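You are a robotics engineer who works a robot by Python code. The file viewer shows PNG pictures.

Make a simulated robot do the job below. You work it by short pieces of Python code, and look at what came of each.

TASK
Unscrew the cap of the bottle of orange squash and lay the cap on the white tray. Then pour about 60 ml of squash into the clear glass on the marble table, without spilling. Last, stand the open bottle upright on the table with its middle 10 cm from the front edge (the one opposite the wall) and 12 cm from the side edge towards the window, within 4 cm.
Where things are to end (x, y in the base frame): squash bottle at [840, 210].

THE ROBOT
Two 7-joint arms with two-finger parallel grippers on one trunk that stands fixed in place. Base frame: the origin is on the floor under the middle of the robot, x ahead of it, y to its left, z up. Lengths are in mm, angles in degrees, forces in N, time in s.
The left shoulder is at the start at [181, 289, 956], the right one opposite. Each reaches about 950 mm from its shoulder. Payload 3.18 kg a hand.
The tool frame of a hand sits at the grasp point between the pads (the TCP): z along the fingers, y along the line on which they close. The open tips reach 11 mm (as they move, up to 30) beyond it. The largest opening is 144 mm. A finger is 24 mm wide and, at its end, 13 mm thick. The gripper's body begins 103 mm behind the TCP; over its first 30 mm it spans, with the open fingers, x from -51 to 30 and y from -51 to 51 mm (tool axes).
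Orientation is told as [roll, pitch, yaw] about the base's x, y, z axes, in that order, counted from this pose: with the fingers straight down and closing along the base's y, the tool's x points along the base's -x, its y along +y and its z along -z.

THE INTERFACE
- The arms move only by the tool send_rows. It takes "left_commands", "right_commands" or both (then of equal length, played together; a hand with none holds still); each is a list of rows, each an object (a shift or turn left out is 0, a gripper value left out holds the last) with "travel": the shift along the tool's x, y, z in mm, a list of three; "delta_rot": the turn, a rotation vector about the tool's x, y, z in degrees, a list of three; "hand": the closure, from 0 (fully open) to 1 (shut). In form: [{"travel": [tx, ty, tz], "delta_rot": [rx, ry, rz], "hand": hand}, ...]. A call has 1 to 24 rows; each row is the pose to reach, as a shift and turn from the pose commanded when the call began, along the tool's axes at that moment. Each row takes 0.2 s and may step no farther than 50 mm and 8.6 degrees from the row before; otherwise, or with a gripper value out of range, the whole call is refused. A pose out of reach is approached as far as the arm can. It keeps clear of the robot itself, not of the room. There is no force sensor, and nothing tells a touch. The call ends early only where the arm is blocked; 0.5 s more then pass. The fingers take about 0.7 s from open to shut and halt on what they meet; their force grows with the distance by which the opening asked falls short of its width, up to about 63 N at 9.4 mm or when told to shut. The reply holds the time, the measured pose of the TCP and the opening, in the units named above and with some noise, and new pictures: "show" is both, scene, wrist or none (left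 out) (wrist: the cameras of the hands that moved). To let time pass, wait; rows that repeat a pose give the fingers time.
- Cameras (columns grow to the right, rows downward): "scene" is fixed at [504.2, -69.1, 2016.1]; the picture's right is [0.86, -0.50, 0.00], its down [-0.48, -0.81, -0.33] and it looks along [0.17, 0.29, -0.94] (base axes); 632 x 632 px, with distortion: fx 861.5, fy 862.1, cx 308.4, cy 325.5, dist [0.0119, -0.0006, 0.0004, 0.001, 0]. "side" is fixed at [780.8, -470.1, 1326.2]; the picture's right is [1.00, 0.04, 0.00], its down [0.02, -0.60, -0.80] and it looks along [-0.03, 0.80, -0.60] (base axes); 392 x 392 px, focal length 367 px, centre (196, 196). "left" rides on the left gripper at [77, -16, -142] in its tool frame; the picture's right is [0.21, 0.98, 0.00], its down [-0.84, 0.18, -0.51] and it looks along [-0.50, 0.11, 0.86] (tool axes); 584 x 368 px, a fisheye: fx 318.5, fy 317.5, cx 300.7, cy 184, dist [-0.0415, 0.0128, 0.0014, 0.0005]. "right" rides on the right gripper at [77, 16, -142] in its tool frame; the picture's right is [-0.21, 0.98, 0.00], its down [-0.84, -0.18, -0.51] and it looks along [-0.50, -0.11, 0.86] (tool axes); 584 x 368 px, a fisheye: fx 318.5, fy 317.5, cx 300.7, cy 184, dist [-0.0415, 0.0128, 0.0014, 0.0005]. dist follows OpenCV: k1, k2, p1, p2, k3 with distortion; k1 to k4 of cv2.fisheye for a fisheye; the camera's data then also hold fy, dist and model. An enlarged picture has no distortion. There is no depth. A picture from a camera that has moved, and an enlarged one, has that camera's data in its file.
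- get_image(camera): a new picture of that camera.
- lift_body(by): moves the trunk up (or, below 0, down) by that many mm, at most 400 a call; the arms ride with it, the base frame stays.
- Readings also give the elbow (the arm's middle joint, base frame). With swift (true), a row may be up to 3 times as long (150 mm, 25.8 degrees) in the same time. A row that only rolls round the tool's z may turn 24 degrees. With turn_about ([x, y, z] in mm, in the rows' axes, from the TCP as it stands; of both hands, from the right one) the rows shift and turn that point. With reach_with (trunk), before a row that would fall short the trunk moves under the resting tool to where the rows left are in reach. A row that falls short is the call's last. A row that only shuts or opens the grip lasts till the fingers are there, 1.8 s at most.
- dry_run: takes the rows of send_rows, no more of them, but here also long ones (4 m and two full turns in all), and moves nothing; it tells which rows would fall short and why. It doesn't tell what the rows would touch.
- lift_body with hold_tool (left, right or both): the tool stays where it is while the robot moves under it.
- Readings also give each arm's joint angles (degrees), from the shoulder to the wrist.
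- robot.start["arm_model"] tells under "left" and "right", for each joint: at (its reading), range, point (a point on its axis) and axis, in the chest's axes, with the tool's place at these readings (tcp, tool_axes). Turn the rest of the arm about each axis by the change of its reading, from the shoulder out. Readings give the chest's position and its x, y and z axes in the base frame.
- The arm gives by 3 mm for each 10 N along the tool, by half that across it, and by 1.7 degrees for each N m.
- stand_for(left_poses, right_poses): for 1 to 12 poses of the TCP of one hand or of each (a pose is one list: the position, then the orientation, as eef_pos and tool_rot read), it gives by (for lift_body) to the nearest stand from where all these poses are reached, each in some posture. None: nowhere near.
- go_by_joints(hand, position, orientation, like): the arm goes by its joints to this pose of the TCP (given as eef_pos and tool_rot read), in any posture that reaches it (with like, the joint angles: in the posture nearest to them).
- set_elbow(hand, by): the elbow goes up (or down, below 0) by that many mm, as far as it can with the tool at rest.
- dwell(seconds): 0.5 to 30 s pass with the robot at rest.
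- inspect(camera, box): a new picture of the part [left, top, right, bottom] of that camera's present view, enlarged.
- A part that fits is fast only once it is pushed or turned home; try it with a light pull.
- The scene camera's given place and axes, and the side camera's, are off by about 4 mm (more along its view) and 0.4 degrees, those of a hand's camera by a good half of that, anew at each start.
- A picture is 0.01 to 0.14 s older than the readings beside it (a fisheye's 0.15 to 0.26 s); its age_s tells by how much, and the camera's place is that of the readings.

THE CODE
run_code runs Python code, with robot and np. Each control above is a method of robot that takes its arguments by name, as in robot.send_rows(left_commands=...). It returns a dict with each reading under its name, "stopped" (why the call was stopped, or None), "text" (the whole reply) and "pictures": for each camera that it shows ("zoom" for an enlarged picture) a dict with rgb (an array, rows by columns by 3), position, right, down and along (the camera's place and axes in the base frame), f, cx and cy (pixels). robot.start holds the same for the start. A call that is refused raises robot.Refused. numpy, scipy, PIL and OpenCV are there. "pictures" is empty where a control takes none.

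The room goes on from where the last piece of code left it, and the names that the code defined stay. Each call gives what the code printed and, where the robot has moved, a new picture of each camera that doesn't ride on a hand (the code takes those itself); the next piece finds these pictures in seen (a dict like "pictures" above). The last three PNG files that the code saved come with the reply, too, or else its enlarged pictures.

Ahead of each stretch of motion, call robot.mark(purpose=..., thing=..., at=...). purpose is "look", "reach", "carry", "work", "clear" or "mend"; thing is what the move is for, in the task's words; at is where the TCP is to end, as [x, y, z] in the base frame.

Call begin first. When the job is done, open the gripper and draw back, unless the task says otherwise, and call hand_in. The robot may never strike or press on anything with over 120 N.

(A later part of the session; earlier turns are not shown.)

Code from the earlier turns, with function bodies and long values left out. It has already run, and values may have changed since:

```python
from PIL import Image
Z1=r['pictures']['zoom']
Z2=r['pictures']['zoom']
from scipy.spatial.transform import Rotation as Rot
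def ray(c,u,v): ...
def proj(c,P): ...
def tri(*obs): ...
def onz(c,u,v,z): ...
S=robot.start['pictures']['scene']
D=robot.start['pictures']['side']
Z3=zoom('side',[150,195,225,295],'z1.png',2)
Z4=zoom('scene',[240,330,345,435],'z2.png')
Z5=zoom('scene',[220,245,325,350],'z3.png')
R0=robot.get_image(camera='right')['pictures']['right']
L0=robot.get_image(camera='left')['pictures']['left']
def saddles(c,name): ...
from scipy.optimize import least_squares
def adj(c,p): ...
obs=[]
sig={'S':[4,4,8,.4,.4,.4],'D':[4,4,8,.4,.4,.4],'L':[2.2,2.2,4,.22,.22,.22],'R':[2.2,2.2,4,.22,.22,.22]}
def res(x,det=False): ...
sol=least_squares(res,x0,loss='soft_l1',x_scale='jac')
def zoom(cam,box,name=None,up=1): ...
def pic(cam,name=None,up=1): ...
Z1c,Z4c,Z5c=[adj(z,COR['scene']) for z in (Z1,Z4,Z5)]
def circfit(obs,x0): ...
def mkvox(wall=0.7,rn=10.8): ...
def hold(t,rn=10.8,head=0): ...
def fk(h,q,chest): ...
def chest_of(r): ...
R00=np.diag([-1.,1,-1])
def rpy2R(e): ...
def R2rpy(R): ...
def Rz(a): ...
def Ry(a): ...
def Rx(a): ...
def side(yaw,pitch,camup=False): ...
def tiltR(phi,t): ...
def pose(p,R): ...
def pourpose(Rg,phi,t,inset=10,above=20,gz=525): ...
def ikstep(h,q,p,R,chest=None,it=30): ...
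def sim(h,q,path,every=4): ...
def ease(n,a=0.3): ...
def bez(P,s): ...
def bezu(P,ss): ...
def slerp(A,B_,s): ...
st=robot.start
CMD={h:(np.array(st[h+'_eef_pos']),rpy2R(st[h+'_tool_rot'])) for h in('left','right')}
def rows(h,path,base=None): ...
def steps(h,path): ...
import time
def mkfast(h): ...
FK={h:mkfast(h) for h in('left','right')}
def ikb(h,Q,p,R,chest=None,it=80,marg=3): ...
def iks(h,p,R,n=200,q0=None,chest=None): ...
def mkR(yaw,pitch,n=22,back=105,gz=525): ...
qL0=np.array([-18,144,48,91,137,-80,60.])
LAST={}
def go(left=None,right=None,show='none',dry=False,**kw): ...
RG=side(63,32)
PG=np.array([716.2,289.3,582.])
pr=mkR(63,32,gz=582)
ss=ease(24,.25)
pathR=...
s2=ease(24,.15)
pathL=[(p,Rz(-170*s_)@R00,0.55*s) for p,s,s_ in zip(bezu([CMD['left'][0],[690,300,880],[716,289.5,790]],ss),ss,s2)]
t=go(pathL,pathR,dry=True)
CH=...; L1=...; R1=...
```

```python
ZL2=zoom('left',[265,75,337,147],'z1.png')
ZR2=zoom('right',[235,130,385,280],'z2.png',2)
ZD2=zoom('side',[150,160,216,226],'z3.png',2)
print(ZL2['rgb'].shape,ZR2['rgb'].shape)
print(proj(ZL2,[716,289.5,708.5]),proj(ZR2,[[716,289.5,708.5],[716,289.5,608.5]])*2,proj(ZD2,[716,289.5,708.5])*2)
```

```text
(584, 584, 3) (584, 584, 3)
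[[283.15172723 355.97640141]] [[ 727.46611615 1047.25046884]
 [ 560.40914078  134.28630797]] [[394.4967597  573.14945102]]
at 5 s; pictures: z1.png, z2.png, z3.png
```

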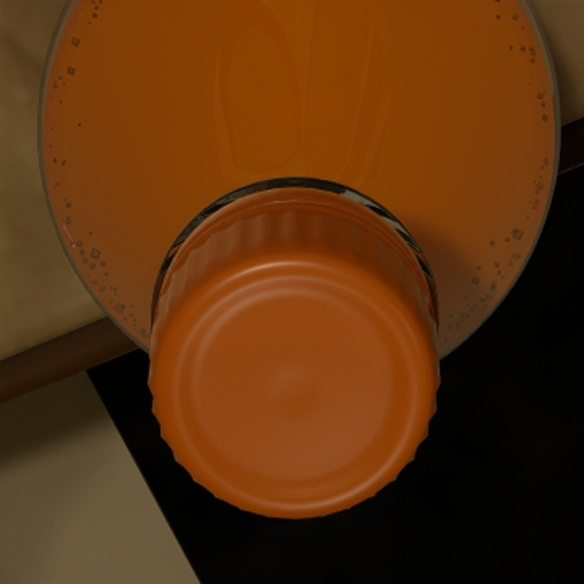

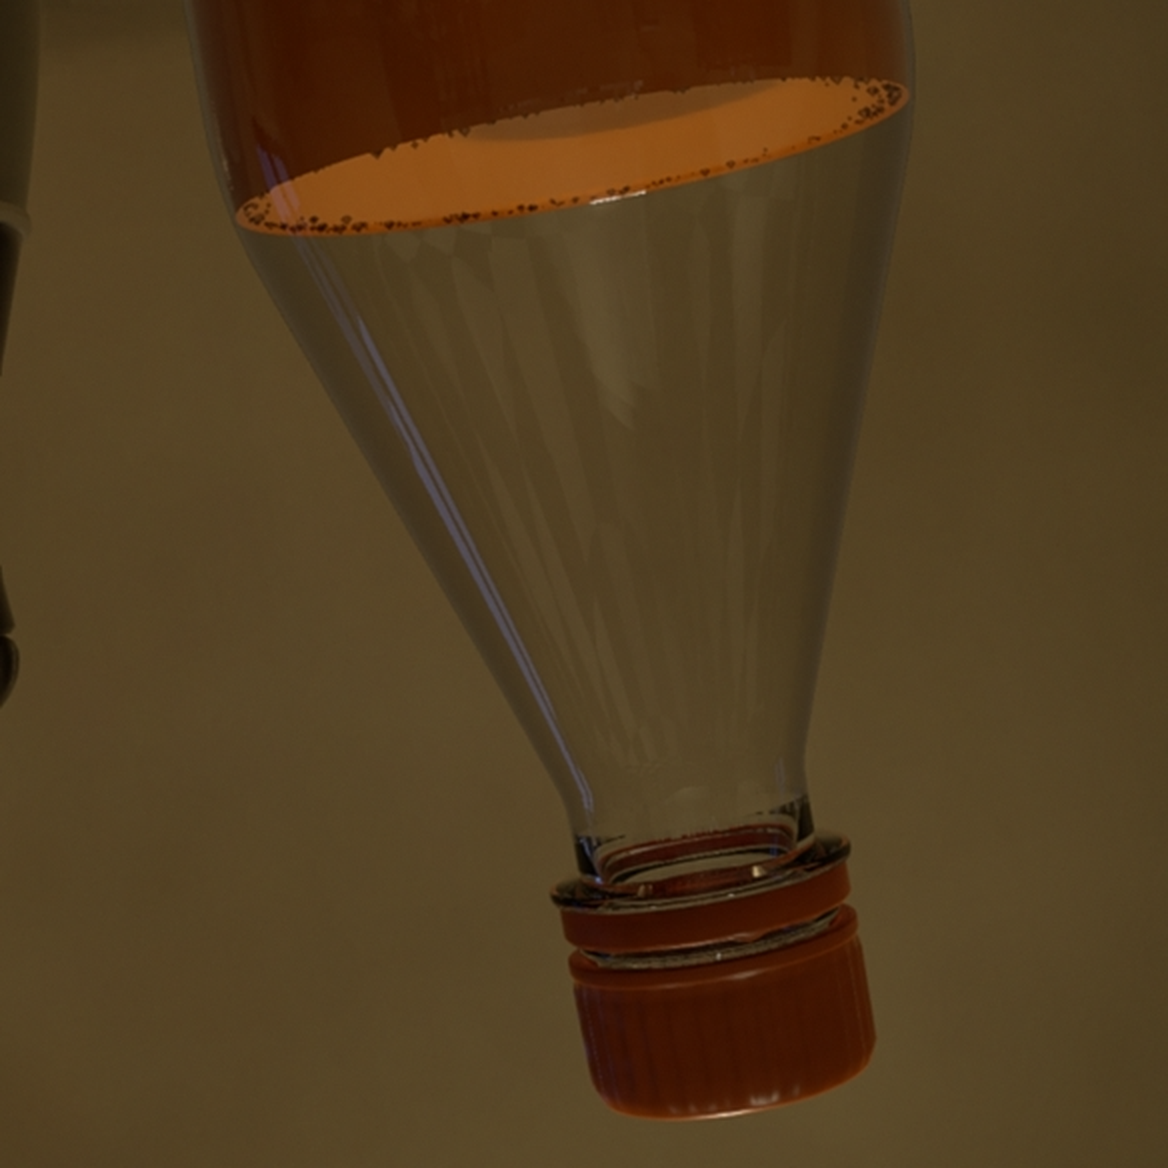

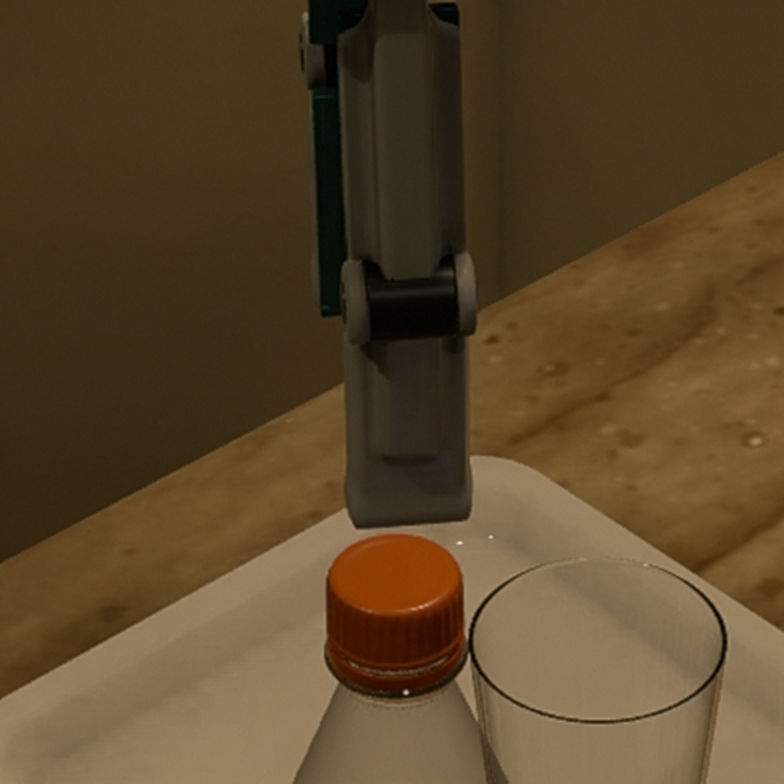

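```python
print('cap L,R',tri((ZL2,294,391),(ZR2,737/2,1082/2)))
print('cap L,R,D,S',tri((ZL2,294,391),(ZR2,737/2,1082/2),(ZD2,395/2,573/2),(Z4c,364,166)))
print('L on z', [onz(ZL2,294,391,z) for z in(706,709,712)])
print('liq R',circfit([(ZR2,2,[(237,217),(909,95),(560,103),(585,203)])],[716,290,608,37]))
def nearaxis(c,u,v,xy):
    o,d=ray(c,u,v);t=((np.array(xy)-o[:2])@d[:2])/(d[:2]@d[:2]);P=o+t*d;return P.round(1),round(float(np.linalg.norm(P[:2]-xy)),1)
for nm,u,v in [('liq',573,156),('liqL',237,217),('liqR',909,95),('flangeL',551,897),('flangeR',851,848),('capbotL',569,965),('capbotR',857,918),('captopL',597,1100),('captopR',874,1052),('neckL',566,805),('neckR',805,765),('coneL',390,510),('coneR',856,440),('shL',222,180),('shR',914,70)]:
    print(nm,nearaxis(ZR2,u/2,v/2,[717.5,289.5]))
pL=np.array(LAST['left_eef_pos']);RL=rpy2R(LAST['left_tool_rot'])
for sy in(1,-1):
  for yy in (33,):
    print(sy,[ (proj(ZD2,pL+RL@[sx*12,sy*yy,28])*2).round() for sx in(1,-1)],[ (proj(L1,pL+RL@[sx*12,sy*yy,28])*2).round() for sx in(1,-1)])
# left fingertips seen by the left camera, on the pad planes
for nm,u,v,sy in [('a',499,246,-1),('b',488,318,-1),('c',727,293,1),('d',704,357,1)]:
    o,d=ray(L1,u/2,v/2);o=RL.T@(o-pL);d=RL.T@d;t=(sy*33.05-o[1])/d[1];print(nm,(o+t*d).round(1))
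pR=np.array(LAST['right_eef_pos']);RR=rpy2R(LAST['right_tool_rot'])
for nm,u,v,sy in [('a',349,353,-1),('b',379,414,-1),('c',850,259,1),('d',852,331,1)]:
    o,d=ray(R1,u/2,v/2);o=RR.T@(o-pR);d=RR.T@d;t=(sy*71.8-o[1])/d[1];print(nm,(o+t*d).round(1))
```

```text
cap L,R (array([714.1, 287.3, 711.6]), [0.2, 0.2])
cap L,R,D,S (array([714.9, 287.7, 711.4]), [1.1, 0.5, 1.8, 0.8])
L on z [array([712. , 286.6, 706. ]), array([713., 287., 709.]), array([714. , 287.4, 712. ])]
liq R (array([586.9,  71. , 647.9,   0. ]), array([-0., -0.,  0.,  0.]))
liq (array([715.6, 290.6, 611. ]), 2.2)
liqL (array([744.7, 267.6, 611.5]), 34.9)
liqR (array([681.6, 304.1, 612. ]), 38.8)
flangeL (array([729.5, 281.4, 689.5]), 14.5)
flangeR (array([701.3, 297.7, 689.8]), 18.2)
capbotL (array([729. , 281.7, 697. ]), 13.9)
capbotR (array([702. , 297.4, 697.2]), 17.4)
captopL (array([728.7, 282. , 711.7]), 13.5)
captopR (array([702.7, 297.1, 711.5]), 16.6)
neckL (array([726.8, 283.4, 680.1]), 11.2)
neckR (array([704.2, 296.4, 680.3]), 14.9)
coneL (array([737. , 275.2, 645.4]), 24.2)
coneR (array([693.4, 300.7, 647. ]), 26.6)
shL (array([745.3, 267. , 607.3]), 35.8)
shR (array([680.6, 304.3, 609.5]), 39.8)
1 [array([[452., 476.]]), array([[338., 485.]])] [array([[716., 289.]]), array([[694., 357.]])]
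-1 [array([[417., 297.]]), array([[310., 305.]])] [array([[496., 244.]]), array([[485., 317.]])]
a [  7.7 -33.   38.5]
b [-17.6 -33.   38.4]
c [16.2 33.  15.7]
d [-5.9 33.  17.5]
a [ 14.  -71.8   7.2]
b [ -8.8 -71.8   8.9]
c [11.  71.8 12.1]
d [-12.   71.8  12.6]
at 5 s; pictures: none, as the robot has not moved
```

```python
def rawzoom(cam,box,name=None,up=1,gain=1):
    z=robot.inspect(camera=cam,box=box)['pictures']['zoom']
    if name:
        im=Image.fromarray(np.clip(z['rgb']*float(gain),0,255).astype(np.uint8))
        if up!=1: im=im.resize((im.width*up,im.height*up),Image.LANCZOS)
        im.save(name)
    return z
FL=rawzoom('left',[220,85,390,255],'z1.png',2,1.6)
FR1=rawzoom('right',[130,160,230,260],'z2.png',1,2)
FR2=rawzoom('right',[400,110,500,210],'z3.png',1,2)
L1raw=robot.get_image(camera='left')['pictures']['left']
ZL2raw=rawzoom('left',[265,75,337,147]);ZR2raw=rawzoom('right',[235,130,385,280]);ZD2raw=rawzoom('side',[150,160,216,226])
sadL1=saddles(L1raw,'');print([(q.round(),onz(L1,*q,0)[:2]) for q in sadL1])
```

```text
[(array([527.,  15.], dtype=float32), array([1178.4, -341.7])), (array([474.,  30.], dtype=float32), array([1001.6, -178.5])), (array([540.,  78.], dtype=float32), array([1016.3, -518.2])), (array([491.,  97.], dtype=float32), array([ 839.1, -355.1])), (array([545., 134.], dtype=float32), array([ 852.1, -695.1])), (array([299., 173.], dtype=float32), array([309.9, 133.6])), (array([113., 193.], dtype=float32), array([-57.7, 796.8])), (array([239., 198.], dtype=float32), array([132.3, 295. ])), (array([504., 202.], dtype=float32), array([ 513.3, -709.6])), (array([147., 236.], dtype=float32), array([-220.9,  621.8])), (array([115., 250.], dtype=float32), array([-395.4,  783.1])), (array([349., 265.], dtype=float32), array([ -18. ,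 -220.8])), (array([441., 296.], dtype=float32), array([ -74.7, -800.2])), (array([528., 317.], dtype=float32), array([ -128.2, -1767.2]))]
at 5 s; pictures: z1.png, z2.png, z3.png
```

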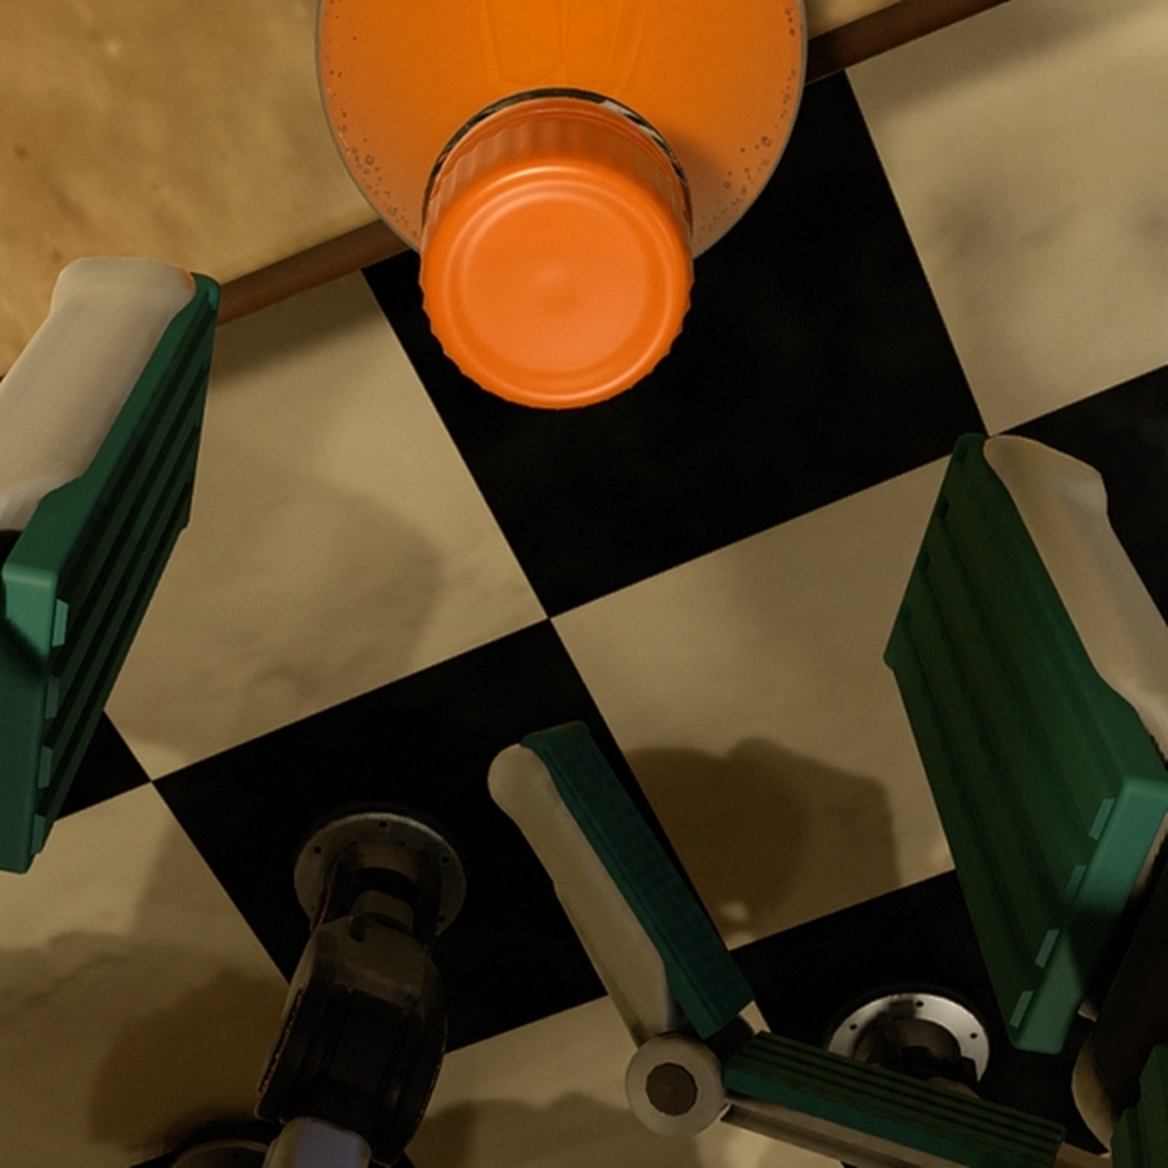

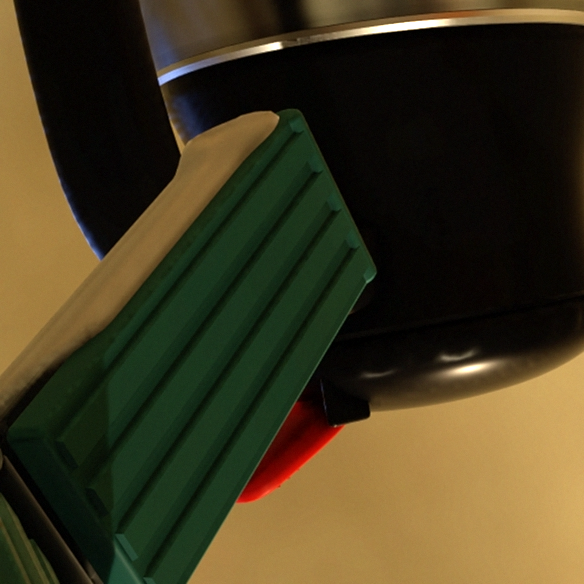

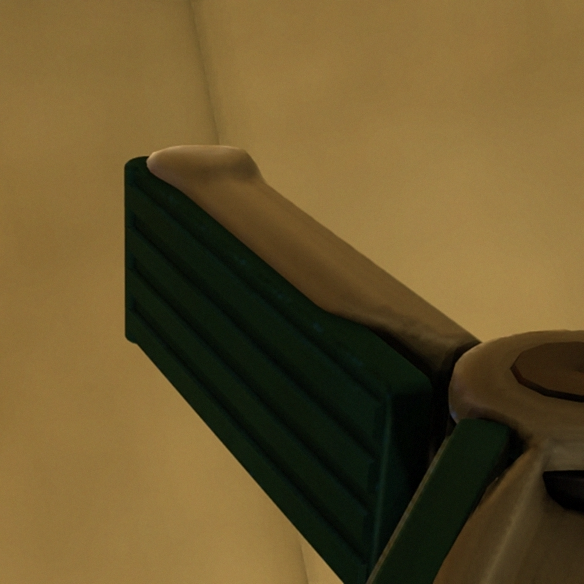

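```python
cams2={'S':(S,'scene'),'D':(D,'side'),'L':(L0,'left'),'R':(R0,'right'),'L1':(L1raw,'left')}
obs2=list(obs)
g=sol.x[:5];a=g[2];E=np.array([[np.cos(a),-np.sin(a)],[np.sin(a),np.cos(a)]])*[g[3],g[4]]
for q in sadL1:
    w=onz(L1,*q,0)[:2];ij=np.linalg.solve(E,w-g[:2])
    if np.abs(ij-ij.round()).max()<0.1 and q[1]<290: obs2.append(('L1',ij.round(),q))
names=['scene','side','left','right']
def res2(x,det=False):
    g=x[:5];r=[];cor={n:x[5+6*i:11+6*i] for i,n in enumerate(names)}
    cap=x[29:32];aw,dd,z66,z144,zb=x[32:37];pe={'L':x[37:43],'L1':x[43:49],'R':x[49:55],'R1':x[55:61]}
    cs={k:adj(c,cor[n]+pe.get(k,0)) for k,(c,n) in cams2.items()}
    a=g[2];E=np.array([[np.cos(a),-np.sin(a)],[np.sin(a),np.cos(a)]])*[g[3],g[4]]
    for k in cs:
        oo=[o for o in obs2 if o[0]==k]
        W=np.array([[*(g[:2]+E@o[1]),0] for o in oo]);r+=list(((proj(cs[k],W)-np.array([o[2] for o in oo]))/0.2).ravel())
    def pt(c,P,uv,s,nm):
        e=proj(c,P)[0]-uv
        if det: print(nm,e.round(1))
        r.extend(e/s)
    pt(adj(ZL2raw,cor['left']+pe['L1']),cap,(294,391),2,'capL');pt(adj(ZR2raw,cor['right']+pe['R1']),cap,(737/2,1082/2),2,'capR')
    pt(adj(ZD2raw,cor['side']),cap,(395/2,573/2),1,'capD');pt(adj(Z4,cor['scene']),cap,(364,166),1.5,'capS')
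    c=adj(FL,cor['left'])
    for sx,sy,z,uv in[(1,-1,z66,(220,285)),(-1,-1,z66,(187,526)),(1,1,z66,(958,436)),(-1,1,z66,(884,660)),(1,-1,zb,(56,575)),(-1,-1,zb,(28,870)),(1,1,zb,(1126,780)),(-1,1,zb,(1010,1045))]:
        pt(c,pL+RL@[sx*aw,sy*(33.05+dd),z],np.array(uv)/2,3,'fL')
    for zz,sx,sy,uv in[(FR1,1,-1,(299,112)),(FR1,-1,-1,(377,274)),(FR2,1,1,(125,163)),(FR2,-1,1,(125,339))]:
        pt(adj(zz,cor['right']),pR+RR@[sx*aw,sy*(71.8+dd),z144],uv,5,'fR')
    for i,k in enumerate('SDLR'): r+=list(x[5+6*i:11+6*i]/sig[k])
    r+=list(x[37:]/np.tile([.4,.4,.4,.08,.08,.08],4))
    r+=[(g[3]-g[4])/0.5,(z144-11)/1,(z66-28)/2,dd/1]
    return np.array(r)
x0=np.r_[sol.x,715,288,711,11.5,0,28,11,-20,np.zeros(24)]
sol2=least_squares(res2,x0,loss='soft_l1',x_scale='jac')
res2(sol2.x,True);print(sol2.x[:5]);print(sol2.x[5:29].reshape(4,6).round(2));print(sol2.x[29:37].round(1));print(sol2.x[37:].reshape(4,6).round(2))
```

```text
capL [ 0.1 -0.4]
capR [-0.2  0.1]
capD [-0.3 -0.3]
capS [-0.2  0.4]
fL [-9.  -2.8]
fL [-8.7 -2.5]
fL [1.2 0.2]
fL [-0.4  0. ]
fL [3.9 2.5]
fL [2.  4.3]
fL [-14.4  -1.3]
fL [-13.    0.6]
fR [-2.1  0.9]
fR [-3.1 -1.5]
fR [3.9 0.5]
fR [ 4.1 -3.4]
[648.28470633 147.51158636  -0.74302147 239.30588361 239.1408623 ]
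[[ 1.29  3.23  6.9   0.51  0.48 -0.16]
 [-4.82 -1.44  3.03 -0.28  0.1  -0.19]
 [-1.63  1.48  1.59 -0.08 -0.27 -0.31]
 [ 0.65 -2.27 -2.95  0.29 -0.03 -0.18]]
[713.5 288.2 711.3  11.8   1.   26.8  12.2 -28.6]
[[ 1.53  0.02 -0.54 -0.02  0.03 -0.01]
 [ 0.35 -0.1   0.26  0.    0.04 -0.  ]
 [-0.03  0.06  0.23  0.01 -0.01 -0.02]
 [-0.03  0.02 -0.   -0.   -0.01  0.  ]]
at 5 s; pictures: none, as the robot has not moved
```

```python
COR={n:sol2.x[5+6*i:11+6*i] for i,n in enumerate(names)}
def rebase(h): CMD[h]=(np.array(LAST[h+'_eef_pos']),CMD[h][1])
rebase('left');rebase('right')
B=np.array([713.6,288.6]);PG=np.array([*B,584.])
ss=ease(10,.35)
pathR=[(CMD['right'][0]+(PG-CMD['right'][0])*s,RG,0.28*s) for s in ss]+[(PG,RG,0.40),(PG,RG,0.48),(PG,RG,0.58),(PG,RG,0.58)]
PC=np.array([*B,727.]);ss=ease(14,.3)
pathL=[(CMD['left'][0]+(PC-CMD['left'][0])*s,Rz(-170-60*s)@R00,0.55+0.07*s) for s in ss]
t=go(pathL,pathR,dry=True)
if 'every row' in t:
    robot.mark(purpose='reach',thing='squash bottle (right hand) and its cap (left hand)',at=[float(x) for x in PG])
    r=go(pathL,pathR)
    ZL3=zoom('left',[215,90,385,260],'z1.png');ZR3=zoom('right',[200,200,400,368],'z2.png');ZD3=zoom('side',[150,175,216,241],'z3.png',2)
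    print(proj(ZL3,[*B,711.3]),proj(ZD3,[*B,711.3])*2)
```

```text
every row is in reach [array([6.3, 6.1]), array([15.9,  0. ])]
left [715.2, 289.9, 727.9] err [1.6 1.3 0.9] [0.2 0.3 0. ] w 55.1 [-37.4, 137.4, 75.7, 91.2, 130.3, -101.4, -151.5]
right [712.7, 289.2, 581.2] err [-0.9  0.6 -2.8] [-0.  -0.2 -0. ] w 75.2 [107.9, -8.4, -100.1, 63.0, -146.8, 23.4, -147.5]
t 9.1 stopped None
[[314.69633267 253.43716034]] [[395.14830171 393.24578309]]
at 9 s; pictures: scene, side, z1.png, z2.png, z3.png
```

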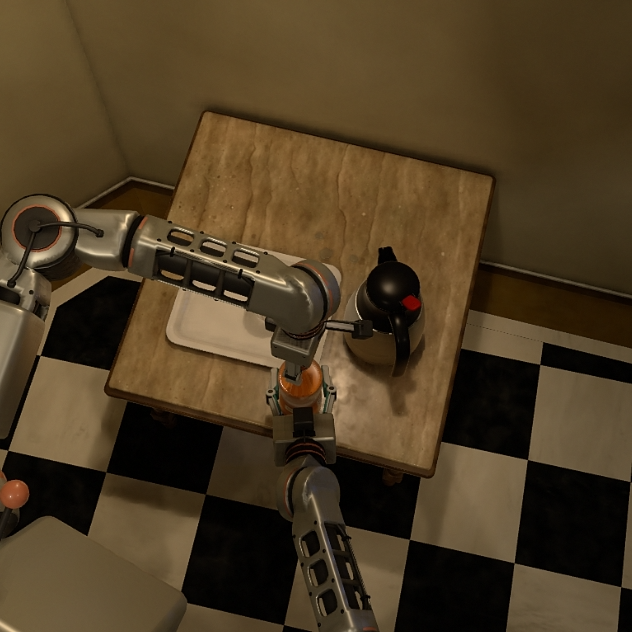

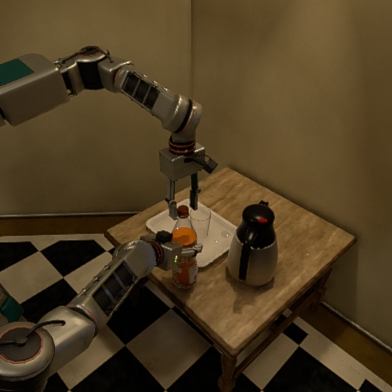

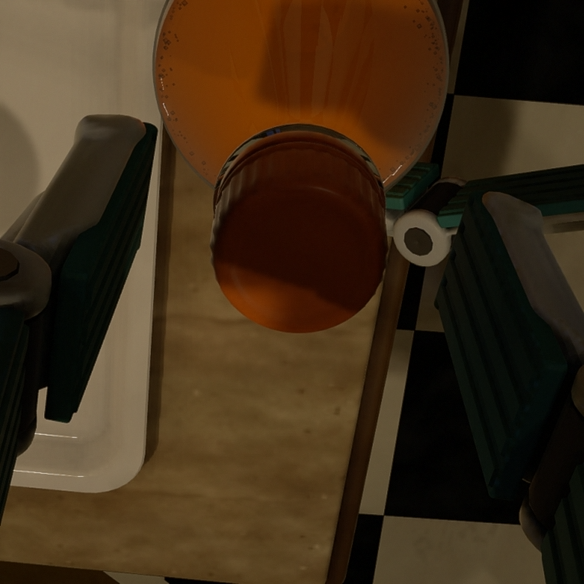

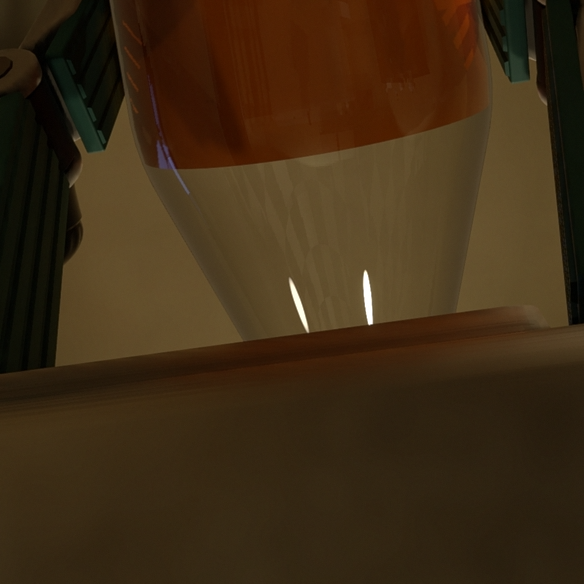

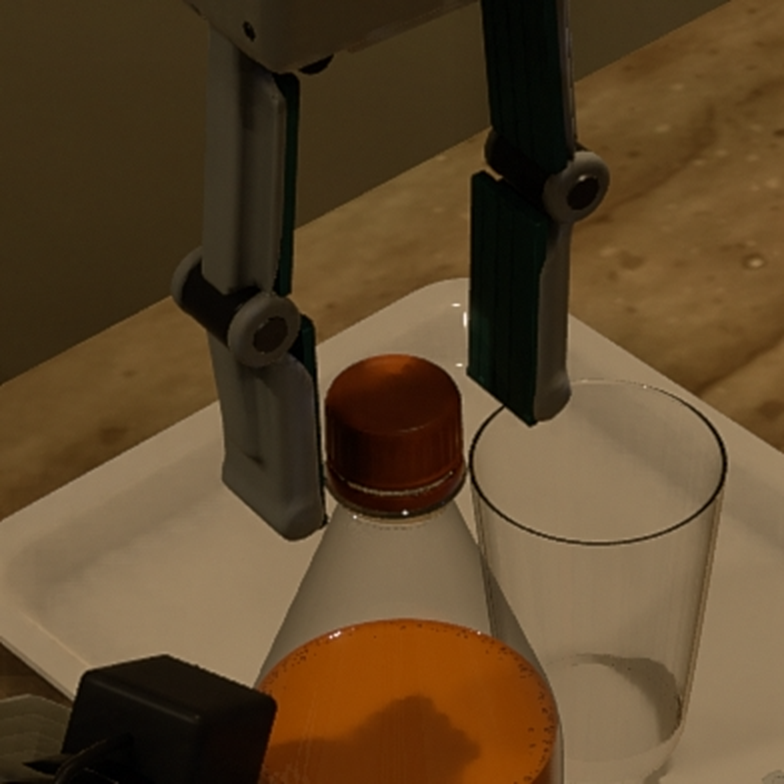

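```python
for i in range(3): print(robot.get_image(camera='left')['pictures']['left']['position'])
pL=np.array(LAST['left_eef_pos']);RL=rpy2R(LAST['left_tool_rot'])
print('cap',tri((ZL3,300,250),(ZD3,394/2,394/2)))
T=[]
for nm,a,b in [('-y,+x',(157,127),(532,424)),('-y,-x',(138,252),(468,374)),('+y,+x',(468,196),(326,522))]:
    p,e=tri((ZL3,*a),(ZD3,b[0]/2,b[1]/2));print(nm,p,e,(RL.T@(p-pL)).round(1));T.append(p)
print('mid',(T[1]+T[2])/2)
print(RL.round(2))
for z in (711.3,696.5,694,690): print(z,(proj(ZD3,[B[0]+1,B[1]-15.5,z])*2).round())
```

```text
[778.1 239.2 867.6]
[778.1 239.2 867.6]
[778.1 239.2 867.6]
cap (array([713.7, 291.4, 708.3]), [0.7, 0.7])
-y,+x [743.5 300.7 693.7] [0.3, 0.3] [ 10.1 -28.7  34.1]
-y,-x [727.3 320.4 692.2] [0.8, 0.8] [-15.4 -28.9  35.7]
+y,+x [699.2 264.5 693.9] [0.5, 0.5] [ 9.4 28.5 34. ]
mid [713.25 292.45 693.05]
[[ 0.64 -0.77 -0.  ]
 [-0.77 -0.64  0.  ]
 [-0.01  0.   -1.  ]]
711.3 [[395. 438.]]
696.5 [[396. 489.]]
694 [[396. 497.]]
690 [[397. 511.]]
at 9 s; pictures: none, as the robot has not moved
```

```python
CMD['left']=(CMD['left'][0]+[2.2,1.2,0.9],CMD['left'][1]);CMD['right']=(CMD['right'][0]-[0.8,0,1.8],CMD['right'][1])
p0=CMD['left'][0]+[-0.3,-0.8,2.0];Rl=CMD['left'][1]
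robot.mark(purpose='reach',thing='cap',at=[float(x) for x in p0])
r=go([(p0,Rl,0.68),(p0,Rl,0.76),(p0,Rl,0.9),(p0,Rl,0.9)])
print(r['right_eef_pos'],r['right_gripper_width'])
yawL=-230
ss=ease(20,.3)
path=[(p0+[0,0,2.4*s],Rz(yawL+305*s)@R00) for s in ss]
def rows(h,path,base=None):
    p0,R0_=base or CMD[h];out=[];prev=np.zeros(3)
    for p,R,*g in path:
        rv=np.degrees(Rot.from_matrix(R0_.T@R).as_rotvec())
        n=np.linalg.norm(rv)
        if n>1e-6:
            alt=rv*(1-360/n)
            if np.linalg.norm(alt-prev)<np.linalg.norm(rv-prev): rv=alt
        prev=rv
        d={'travel':[float(x) for x in R0_.T@(p-p0)],'delta_rot':[float(x) for x in rv]}
        if g and g[0] is not None: d['hand']=float(g[0])
        out.append(d)
    return out
print(rows('left',path)[-1]);go(path,dry=True)
ZD4=zoom('side',[150,175,216,241],'z3.png',2)
```

```text
left [714.8, 288.4, 729.5] err [-0.7 -0.6 -0.4] [ 0.3  0.3 -0. ] w 31.1 [-37.1, 137.5, 75.7, 91.3, 130.5, -101.6, -151.3]
t 10.5 stopped None
[712.5, 289.2, 581.2] 75.2
{'travel': [0.0, 0.0, -2.3999999999999773], 'delta_rot': [-0.0, -0.0, -305.0]}
every row is in reach [array([ 0.2, 21.8])]
at 11 s; pictures: scene, side, z3.png
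```

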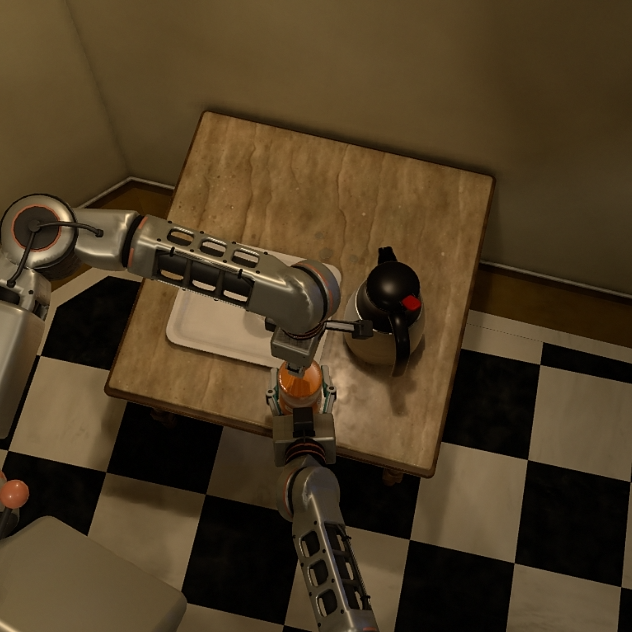

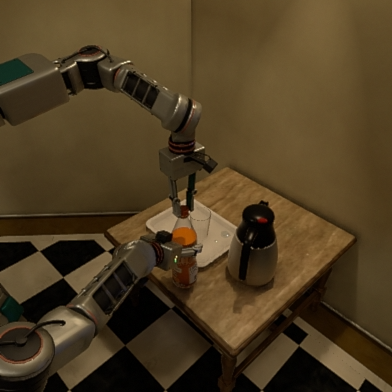

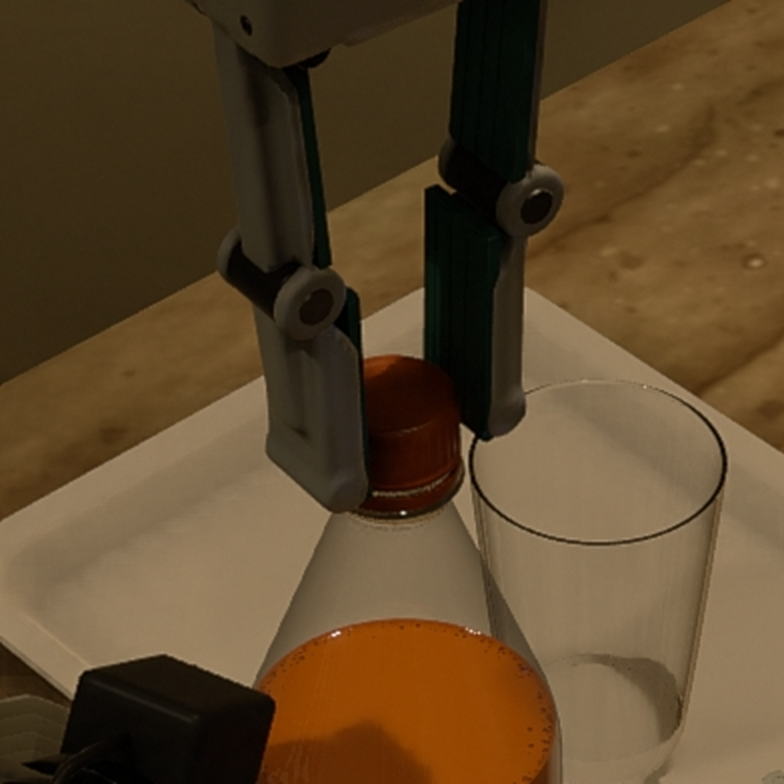

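```python
Zlab0=zoom('side',[150,230,216,296])
robot.mark(purpose='work',thing='cap',at=[float(x) for x in path[-1][0]])
try: r=go(path)
except robot.Refused as e: print('refused',e)
print(r['right_eef_pos'],r['right_tool_rot'],r['right_gripper_width'])
ZD4=zoom('side',[150,175,216,241],'z1.png',2);Zlab1=zoom('side',[150,230,216,296])
Image.fromarray(np.hstack([Zlab0['rgb'],Zlab1['rgb']])).save('z2.png')
ZL4=zoom('left',[250,90,350,190],'z3.png')
```

```text
left [713.7, 288.3, 732.1] err [-1.8 -0.7 -0.2] [-0.   0.3 -0.2] w 31.1 [-23.9, 142.8, 53.9, 90.8, 136.6, -85.2, 142.7]
t 15.0 stopped None
[712.9, 289.0, 581.2] [-0.3, -58.1, 63.1] 75.2
at 15 s; pictures: scene, side, z1.png, z2.png, z3.png
```

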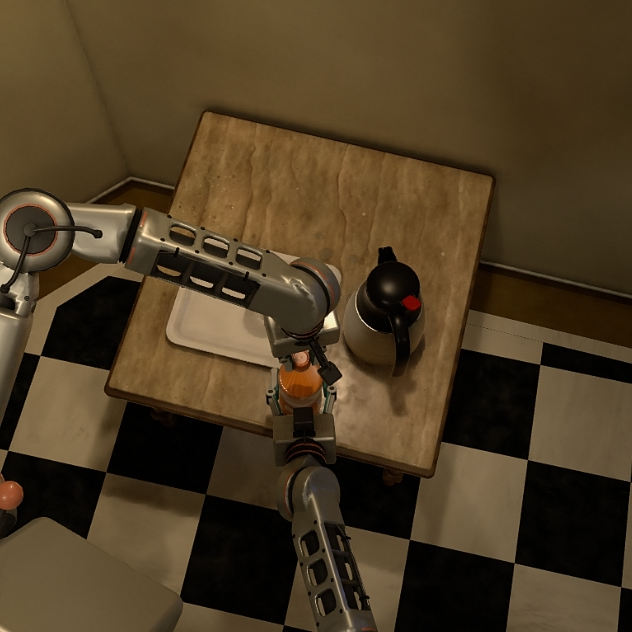

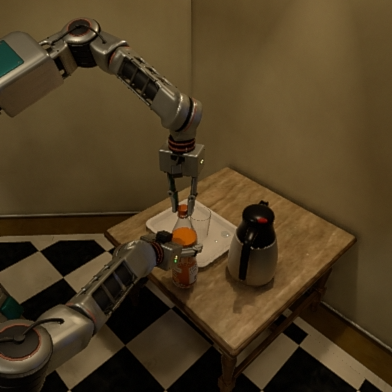

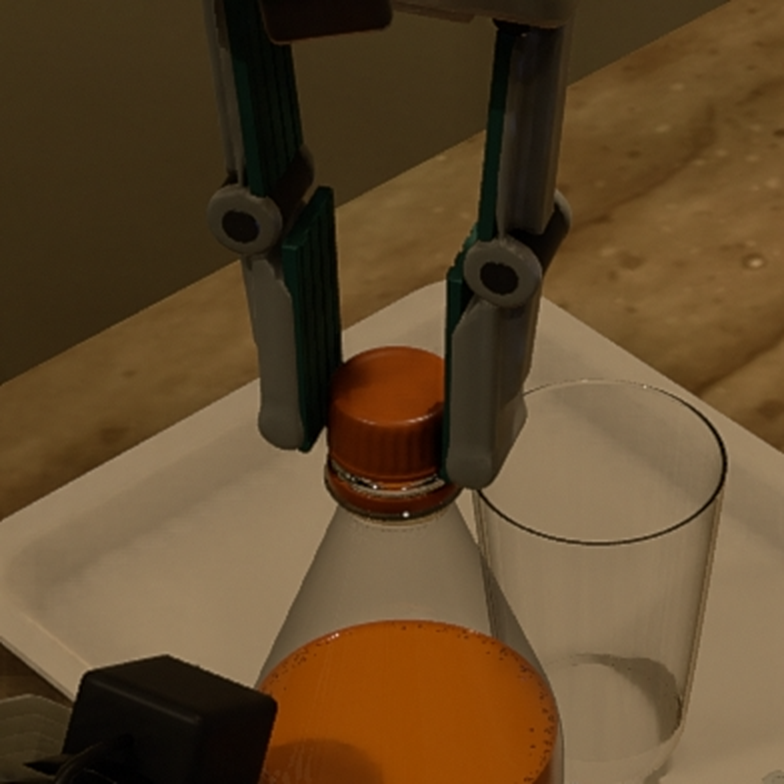

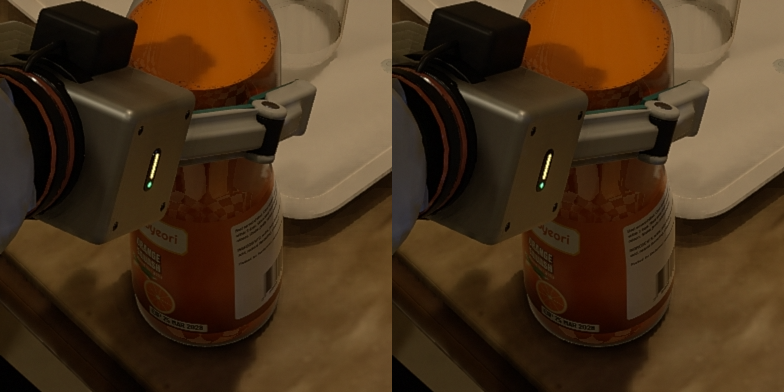

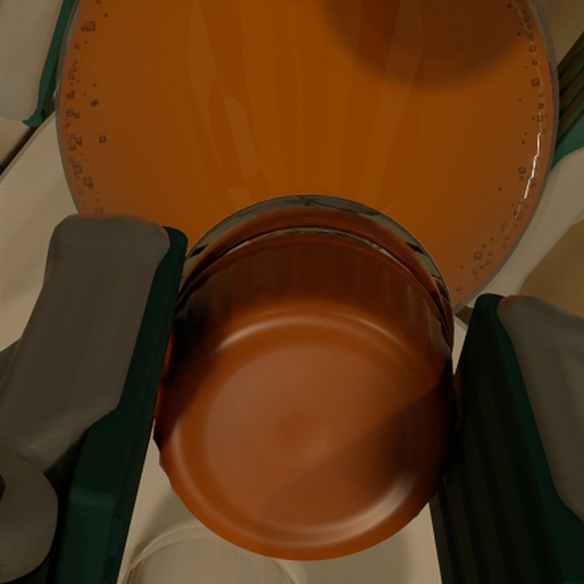

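```python
p1=CMD['left'][0].copy();yawL=75
path=[(p1+[0,0,dz],Rz(yawL+a)@R00) for a,dz in[(6,0.1),(14,0.3),(20,1.5),(20,4.2)]]
robot.mark(purpose='work',thing='cap',at=[float(x) for x in path[-1][0]])
r=go(path);yawL=95
print(r['right_eef_pos'],r['right_tool_rot'],r['right_gripper_width'])
ZD5=zoom('side',[150,175,216,241],'z1.png',2);Zlab2=zoom('side',[150,230,216,296])
Image.fromarray(np.hstack([Zlab1['rgb'],Zlab2['rgb']])).save('z2.png')
```

```text
left [713.8, 288.7, 735.7] err [-1.7 -0.3 -0.8] [-0.   0.3  0. ] w 31.1 [-20.1, 144.5, 49.3, 91.0, 139.0, -82.4, 160.7]
t 16.5 stopped None
[712.6, 289.3, 581.2] [-0.4, -58.1, 63.1] 75.2
at 16 s; pictures: scene, side, z1.png, z2.png
```

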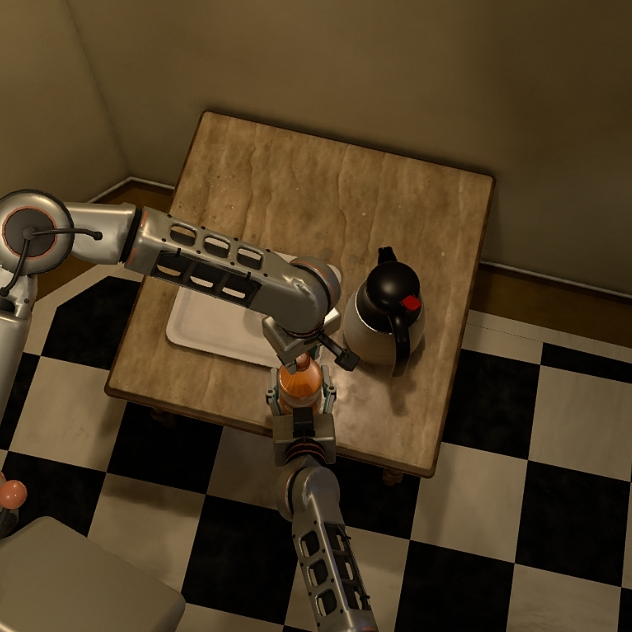

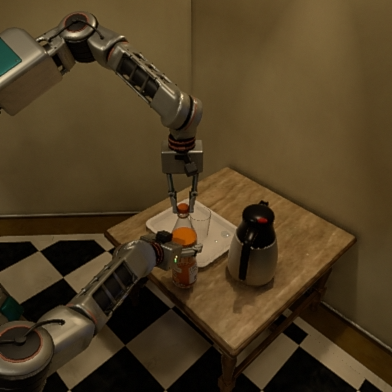

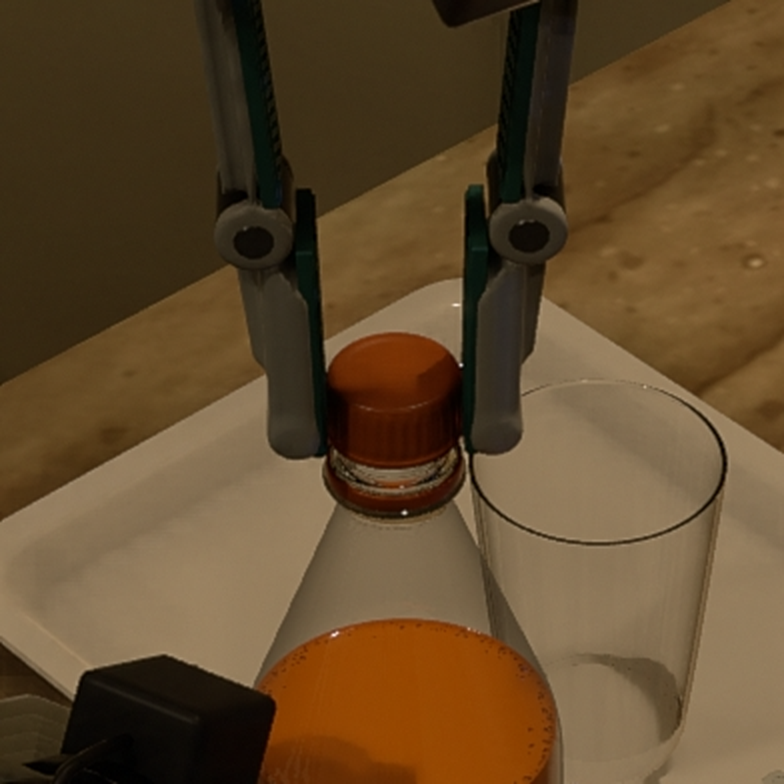

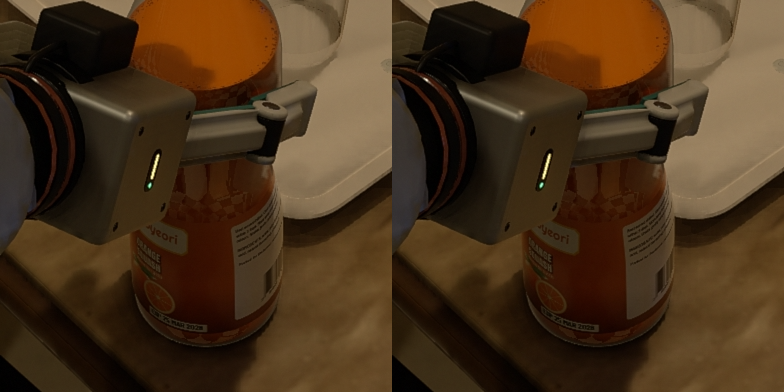

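```python
def re(z,cam): return adj(z,COR[cam])
Z1c,Z4c,Z5c=[re(z,'scene') for z in (Z1,Z4,Z5)];Z2c,Z3c=[re(z,'side') for z in (Z2,Z3)];Sc=re(S,'scene');Dc=re(D,'side')
print('tray drop',tri((Z5c,475,367),(Z3c,615/2,360/2)),'puddle',tri((Z5c,512,231),(Z3c,688/2,305/2)))
print('rim',circfit([(Z5c,1,[(164,273),(399,273),(282,165),(282,383)]),(ZD5,2,[(471,465),(726,462),(598,542),(598,380)])],[756,483,530,35]))
print('cap',tri((Z4c,364,166),(Z3c,359/2,105/2)))
for c in [(166,338),(203,236),(342,270),(312,372)]: print(onz(Sc,*c,445))
GZ=528.;LIPZ=710.
G=np.array([755.,482.5,533.])
def pourpose(Rg,phi,t,inset=10,above=20):
    u=np.array([np.cos(np.radians(phi)),np.sin(np.radians(phi)),0]);T=tiltR(phi,t)
    lip=G-inset*u+[0,0,above]
    return lip-T@(12*u+[0,0,LIPZ-GZ]),T@Rg
PT=np.array([655,540,463.]);PW=np.array([*B,GZ]);PE=np.array([825,197,GZ])
def seq(y1,gam,pitch,cu,phi,gam2=None,gamE=-20):
    Rg=side(gam,pitch,cu);Rp=side(gam if gam2 is None else gam2,pitch,cu);Re=side(gamE,pitch,cu)
    Rd=lambda y:Rz(y)@R00
    K=[(np.array([*B,775.]),Rd(95)),(np.array([660,480,680.]),Rd((95+y1)/2)),(PT+[0,0,70],Rd(y1)),(PT,Rd(y1)),(PT+[-10,-5,70],Rd(y1)),
       (PW-130*Rg[:,2],Rg),(PW,Rg),(PW+[0,0,40],Rg)]
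    p45,R45=pourpose(Rp,phi,45,30,100);K+=[(p45,R45),pourpose(Rp,phi,75,above=30),pourpose(Rp,phi,84),(p45,R45),(np.array([740,240,570.]),Re),(PE,Re),(PE-130*Re[:,2],Re)]
    return K
def dense(K,h='left'):
    out=[];idx=[];a=CMD[h]
    for b in K:
        n=int(np.ceil(max(np.linalg.norm(b[0]-a[0])/40,np.degrees(Rot.from_matrix(b[1]@a[1].T).magnitude())/8,1)))
        out+=[(a[0]+(b[0]-a[0])*i/n,slerp(a[1],b[1],i/n)) for i in range(1,n+1)];idx.append(len(out)-1);a=b
    return out,idx
t0=time.time()
for cu,y1 in((False,0),(True,95)):
  for gam,pitch in[(-45,30),(-45,15),(-20,25),(0,25)]:
    for phi in (50,75):
        K=seq(y1,gam,pitch,cu,phi)
        try: t=robot.dry_run(left_commands=rows('left',K))['text']
        except robot.Refused as e: t='REF '+str(e)
        print(cu,gam,pitch,phi,t[:200])
print(time.time()-t0)
```

```text
tray drop (array([810.5, 460.1, 428.5]), [0.7, 0.7]) puddle (array([844.1, 494.4, 431.4]), [0.1, 0.1])
rim (array([754.4, 481.7, 532.5,  36. ]), array([ 0.4, -0.3, -0.2,  0.5, -0.4,  0.6, -0.4, -0.2]))
cap (array([713.7, 288.5, 710.4]), [0.0, 0.0])
[553.3 525.4 445. ]
[715.8 680.7 445. ]
[918.5 477.6 445. ]
[760.9 326.2 445. ]
False -45 30 50 left hand would fall short: row 6, 7, 8, 9, 10, 11, 12, 13, 14 (row 6: joint 1, 5 at its end (1 is at the shoulder); short by 7.0 mm and 4.0 degrees; another posture of the arm reaches the last pose; 
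False -45 30 75 left hand would fall short: row 6, 7, 8, 9, 10, 11, 12, 13, 14 (row 6: joint 1, 5 at its end (1 is at the shoulder); short by 7.0 mm and 4.0 degrees; another posture of the arm reaches the last pose; 
False -45 15 50 left hand would fall short: row 14 (row 14: the arm would meet the other arm; short by 17.0 mm and 0.0 degrees; another posture of the arm reaches the last pose; with reach_with the robot looks for a 
False -45 15 75 left hand would fall short: row 9, 10, 11, 12, 13, 14 (row 9: joint 1, 2 at its end (1 is at the shoulder); short by 13.0 mm and 10.0 degrees; another posture of the arm reaches the last pose; with re
False -20 25 50 left hand would fall short: row 9, 10, 11, 12, 13, 14 (row 9: joint 1, 7 at its end (1 is at the shoulder); short by 34.0 mm and 16.0 degrees; another posture of the arm reaches the last pose; with re
False -20 25 75 left hand would fall short: row 9, 10, 11, 12, 13, 14 (row 9: joint 1, 7 at its end (1 is at the shoulder); short by 33.0 mm and 26.0 degrees; another posture of the arm reaches the last pose; with re
False 0 25 50 left hand would fall short: row 14 (row 14: the arm would meet the other arm; short by 31.0 mm and 0.0 degrees; another posture of the arm reaches the last pose; with reach_with the robot looks for a 
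False 0 25 75 left hand would fall short: row 9, 10, 11, 12, 13, 14 (row 9: joint 1, 7 at its end (1 is at the shoulder); short by 13.0 mm and 8.0 degrees; another posture of the arm reaches the last pose; with rea
True -45 30 50 left hand would fall short: row 6, 7, 8, 9, 10, 11, 12, 13, 14 (row 6: joint 1, 5 at its end (1 is at the shoulder); short by 9.0 mm and 4.0 degrees; another posture of the arm reaches the last pose; 
True -45 30 75 left hand would fall short: row 6, 7, 8, 9, 10, 11, 12, 13, 14 (row 6: joint 1, 5 at its end (1 is at the shoulder); short by 9.0 mm and 4.0 degrees; another posture of the arm reaches the last pose; 
True -45 15 50 left hand would fall short: row 6, 7, 8, 9, 10, 11, 12, 13, 14 (row 6: joint 1, 5 at its end (1 is at the shoulder); short by 52.0 mm and 27.0 degrees; another posture of the arm reaches the last pose
True -45 15 75 left hand would fall short: row 6, 7, 8, 9, 10, 11, 12, 13, 14 (row 6: joint 1, 5 at its end (1 is at the shoulder); short by 52.0 mm and 27.0 degrees; another posture of the arm reaches the last pose
True -20 25 50 left hand would fall short: row 6, 7, 8, 9, 10, 11, 12, 13, 14 (row 6: joint 1, 7 at its end (1 is at the shoulder); short by 87.0 mm and 35.0 degrees; another posture of the arm reaches the last pose
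True -20 25 75 left hand would fall short: row 6, 7, 8, 9, 10, 11, 12, 13, 14 (row 6: joint 1, 7 at its end (1 is at the shoulder); short by 87.0 mm and 35.0 degrees; another posture of the arm reaches the last pose
True 0 25 50 left hand would fall short: row 6, 7, 8, 9, 10, 11, 12, 14 (row 6: joint 7 at its end (1 is at the shoulder); short by 162.0 mm and 65.0 degrees; another posture of the arm reaches the last pose; with
True 0 25 75 left hand would fall short: row 6, 7, 8, 9, 10, 11, 12, 14 (row 6: joint 7 at its end (1 is at the shoulder); short by 162.0 mm and 65.0 degrees; another posture of the arm reaches the last pose; with
15.912174224853516
at 16 s; pictures: scene, side
```

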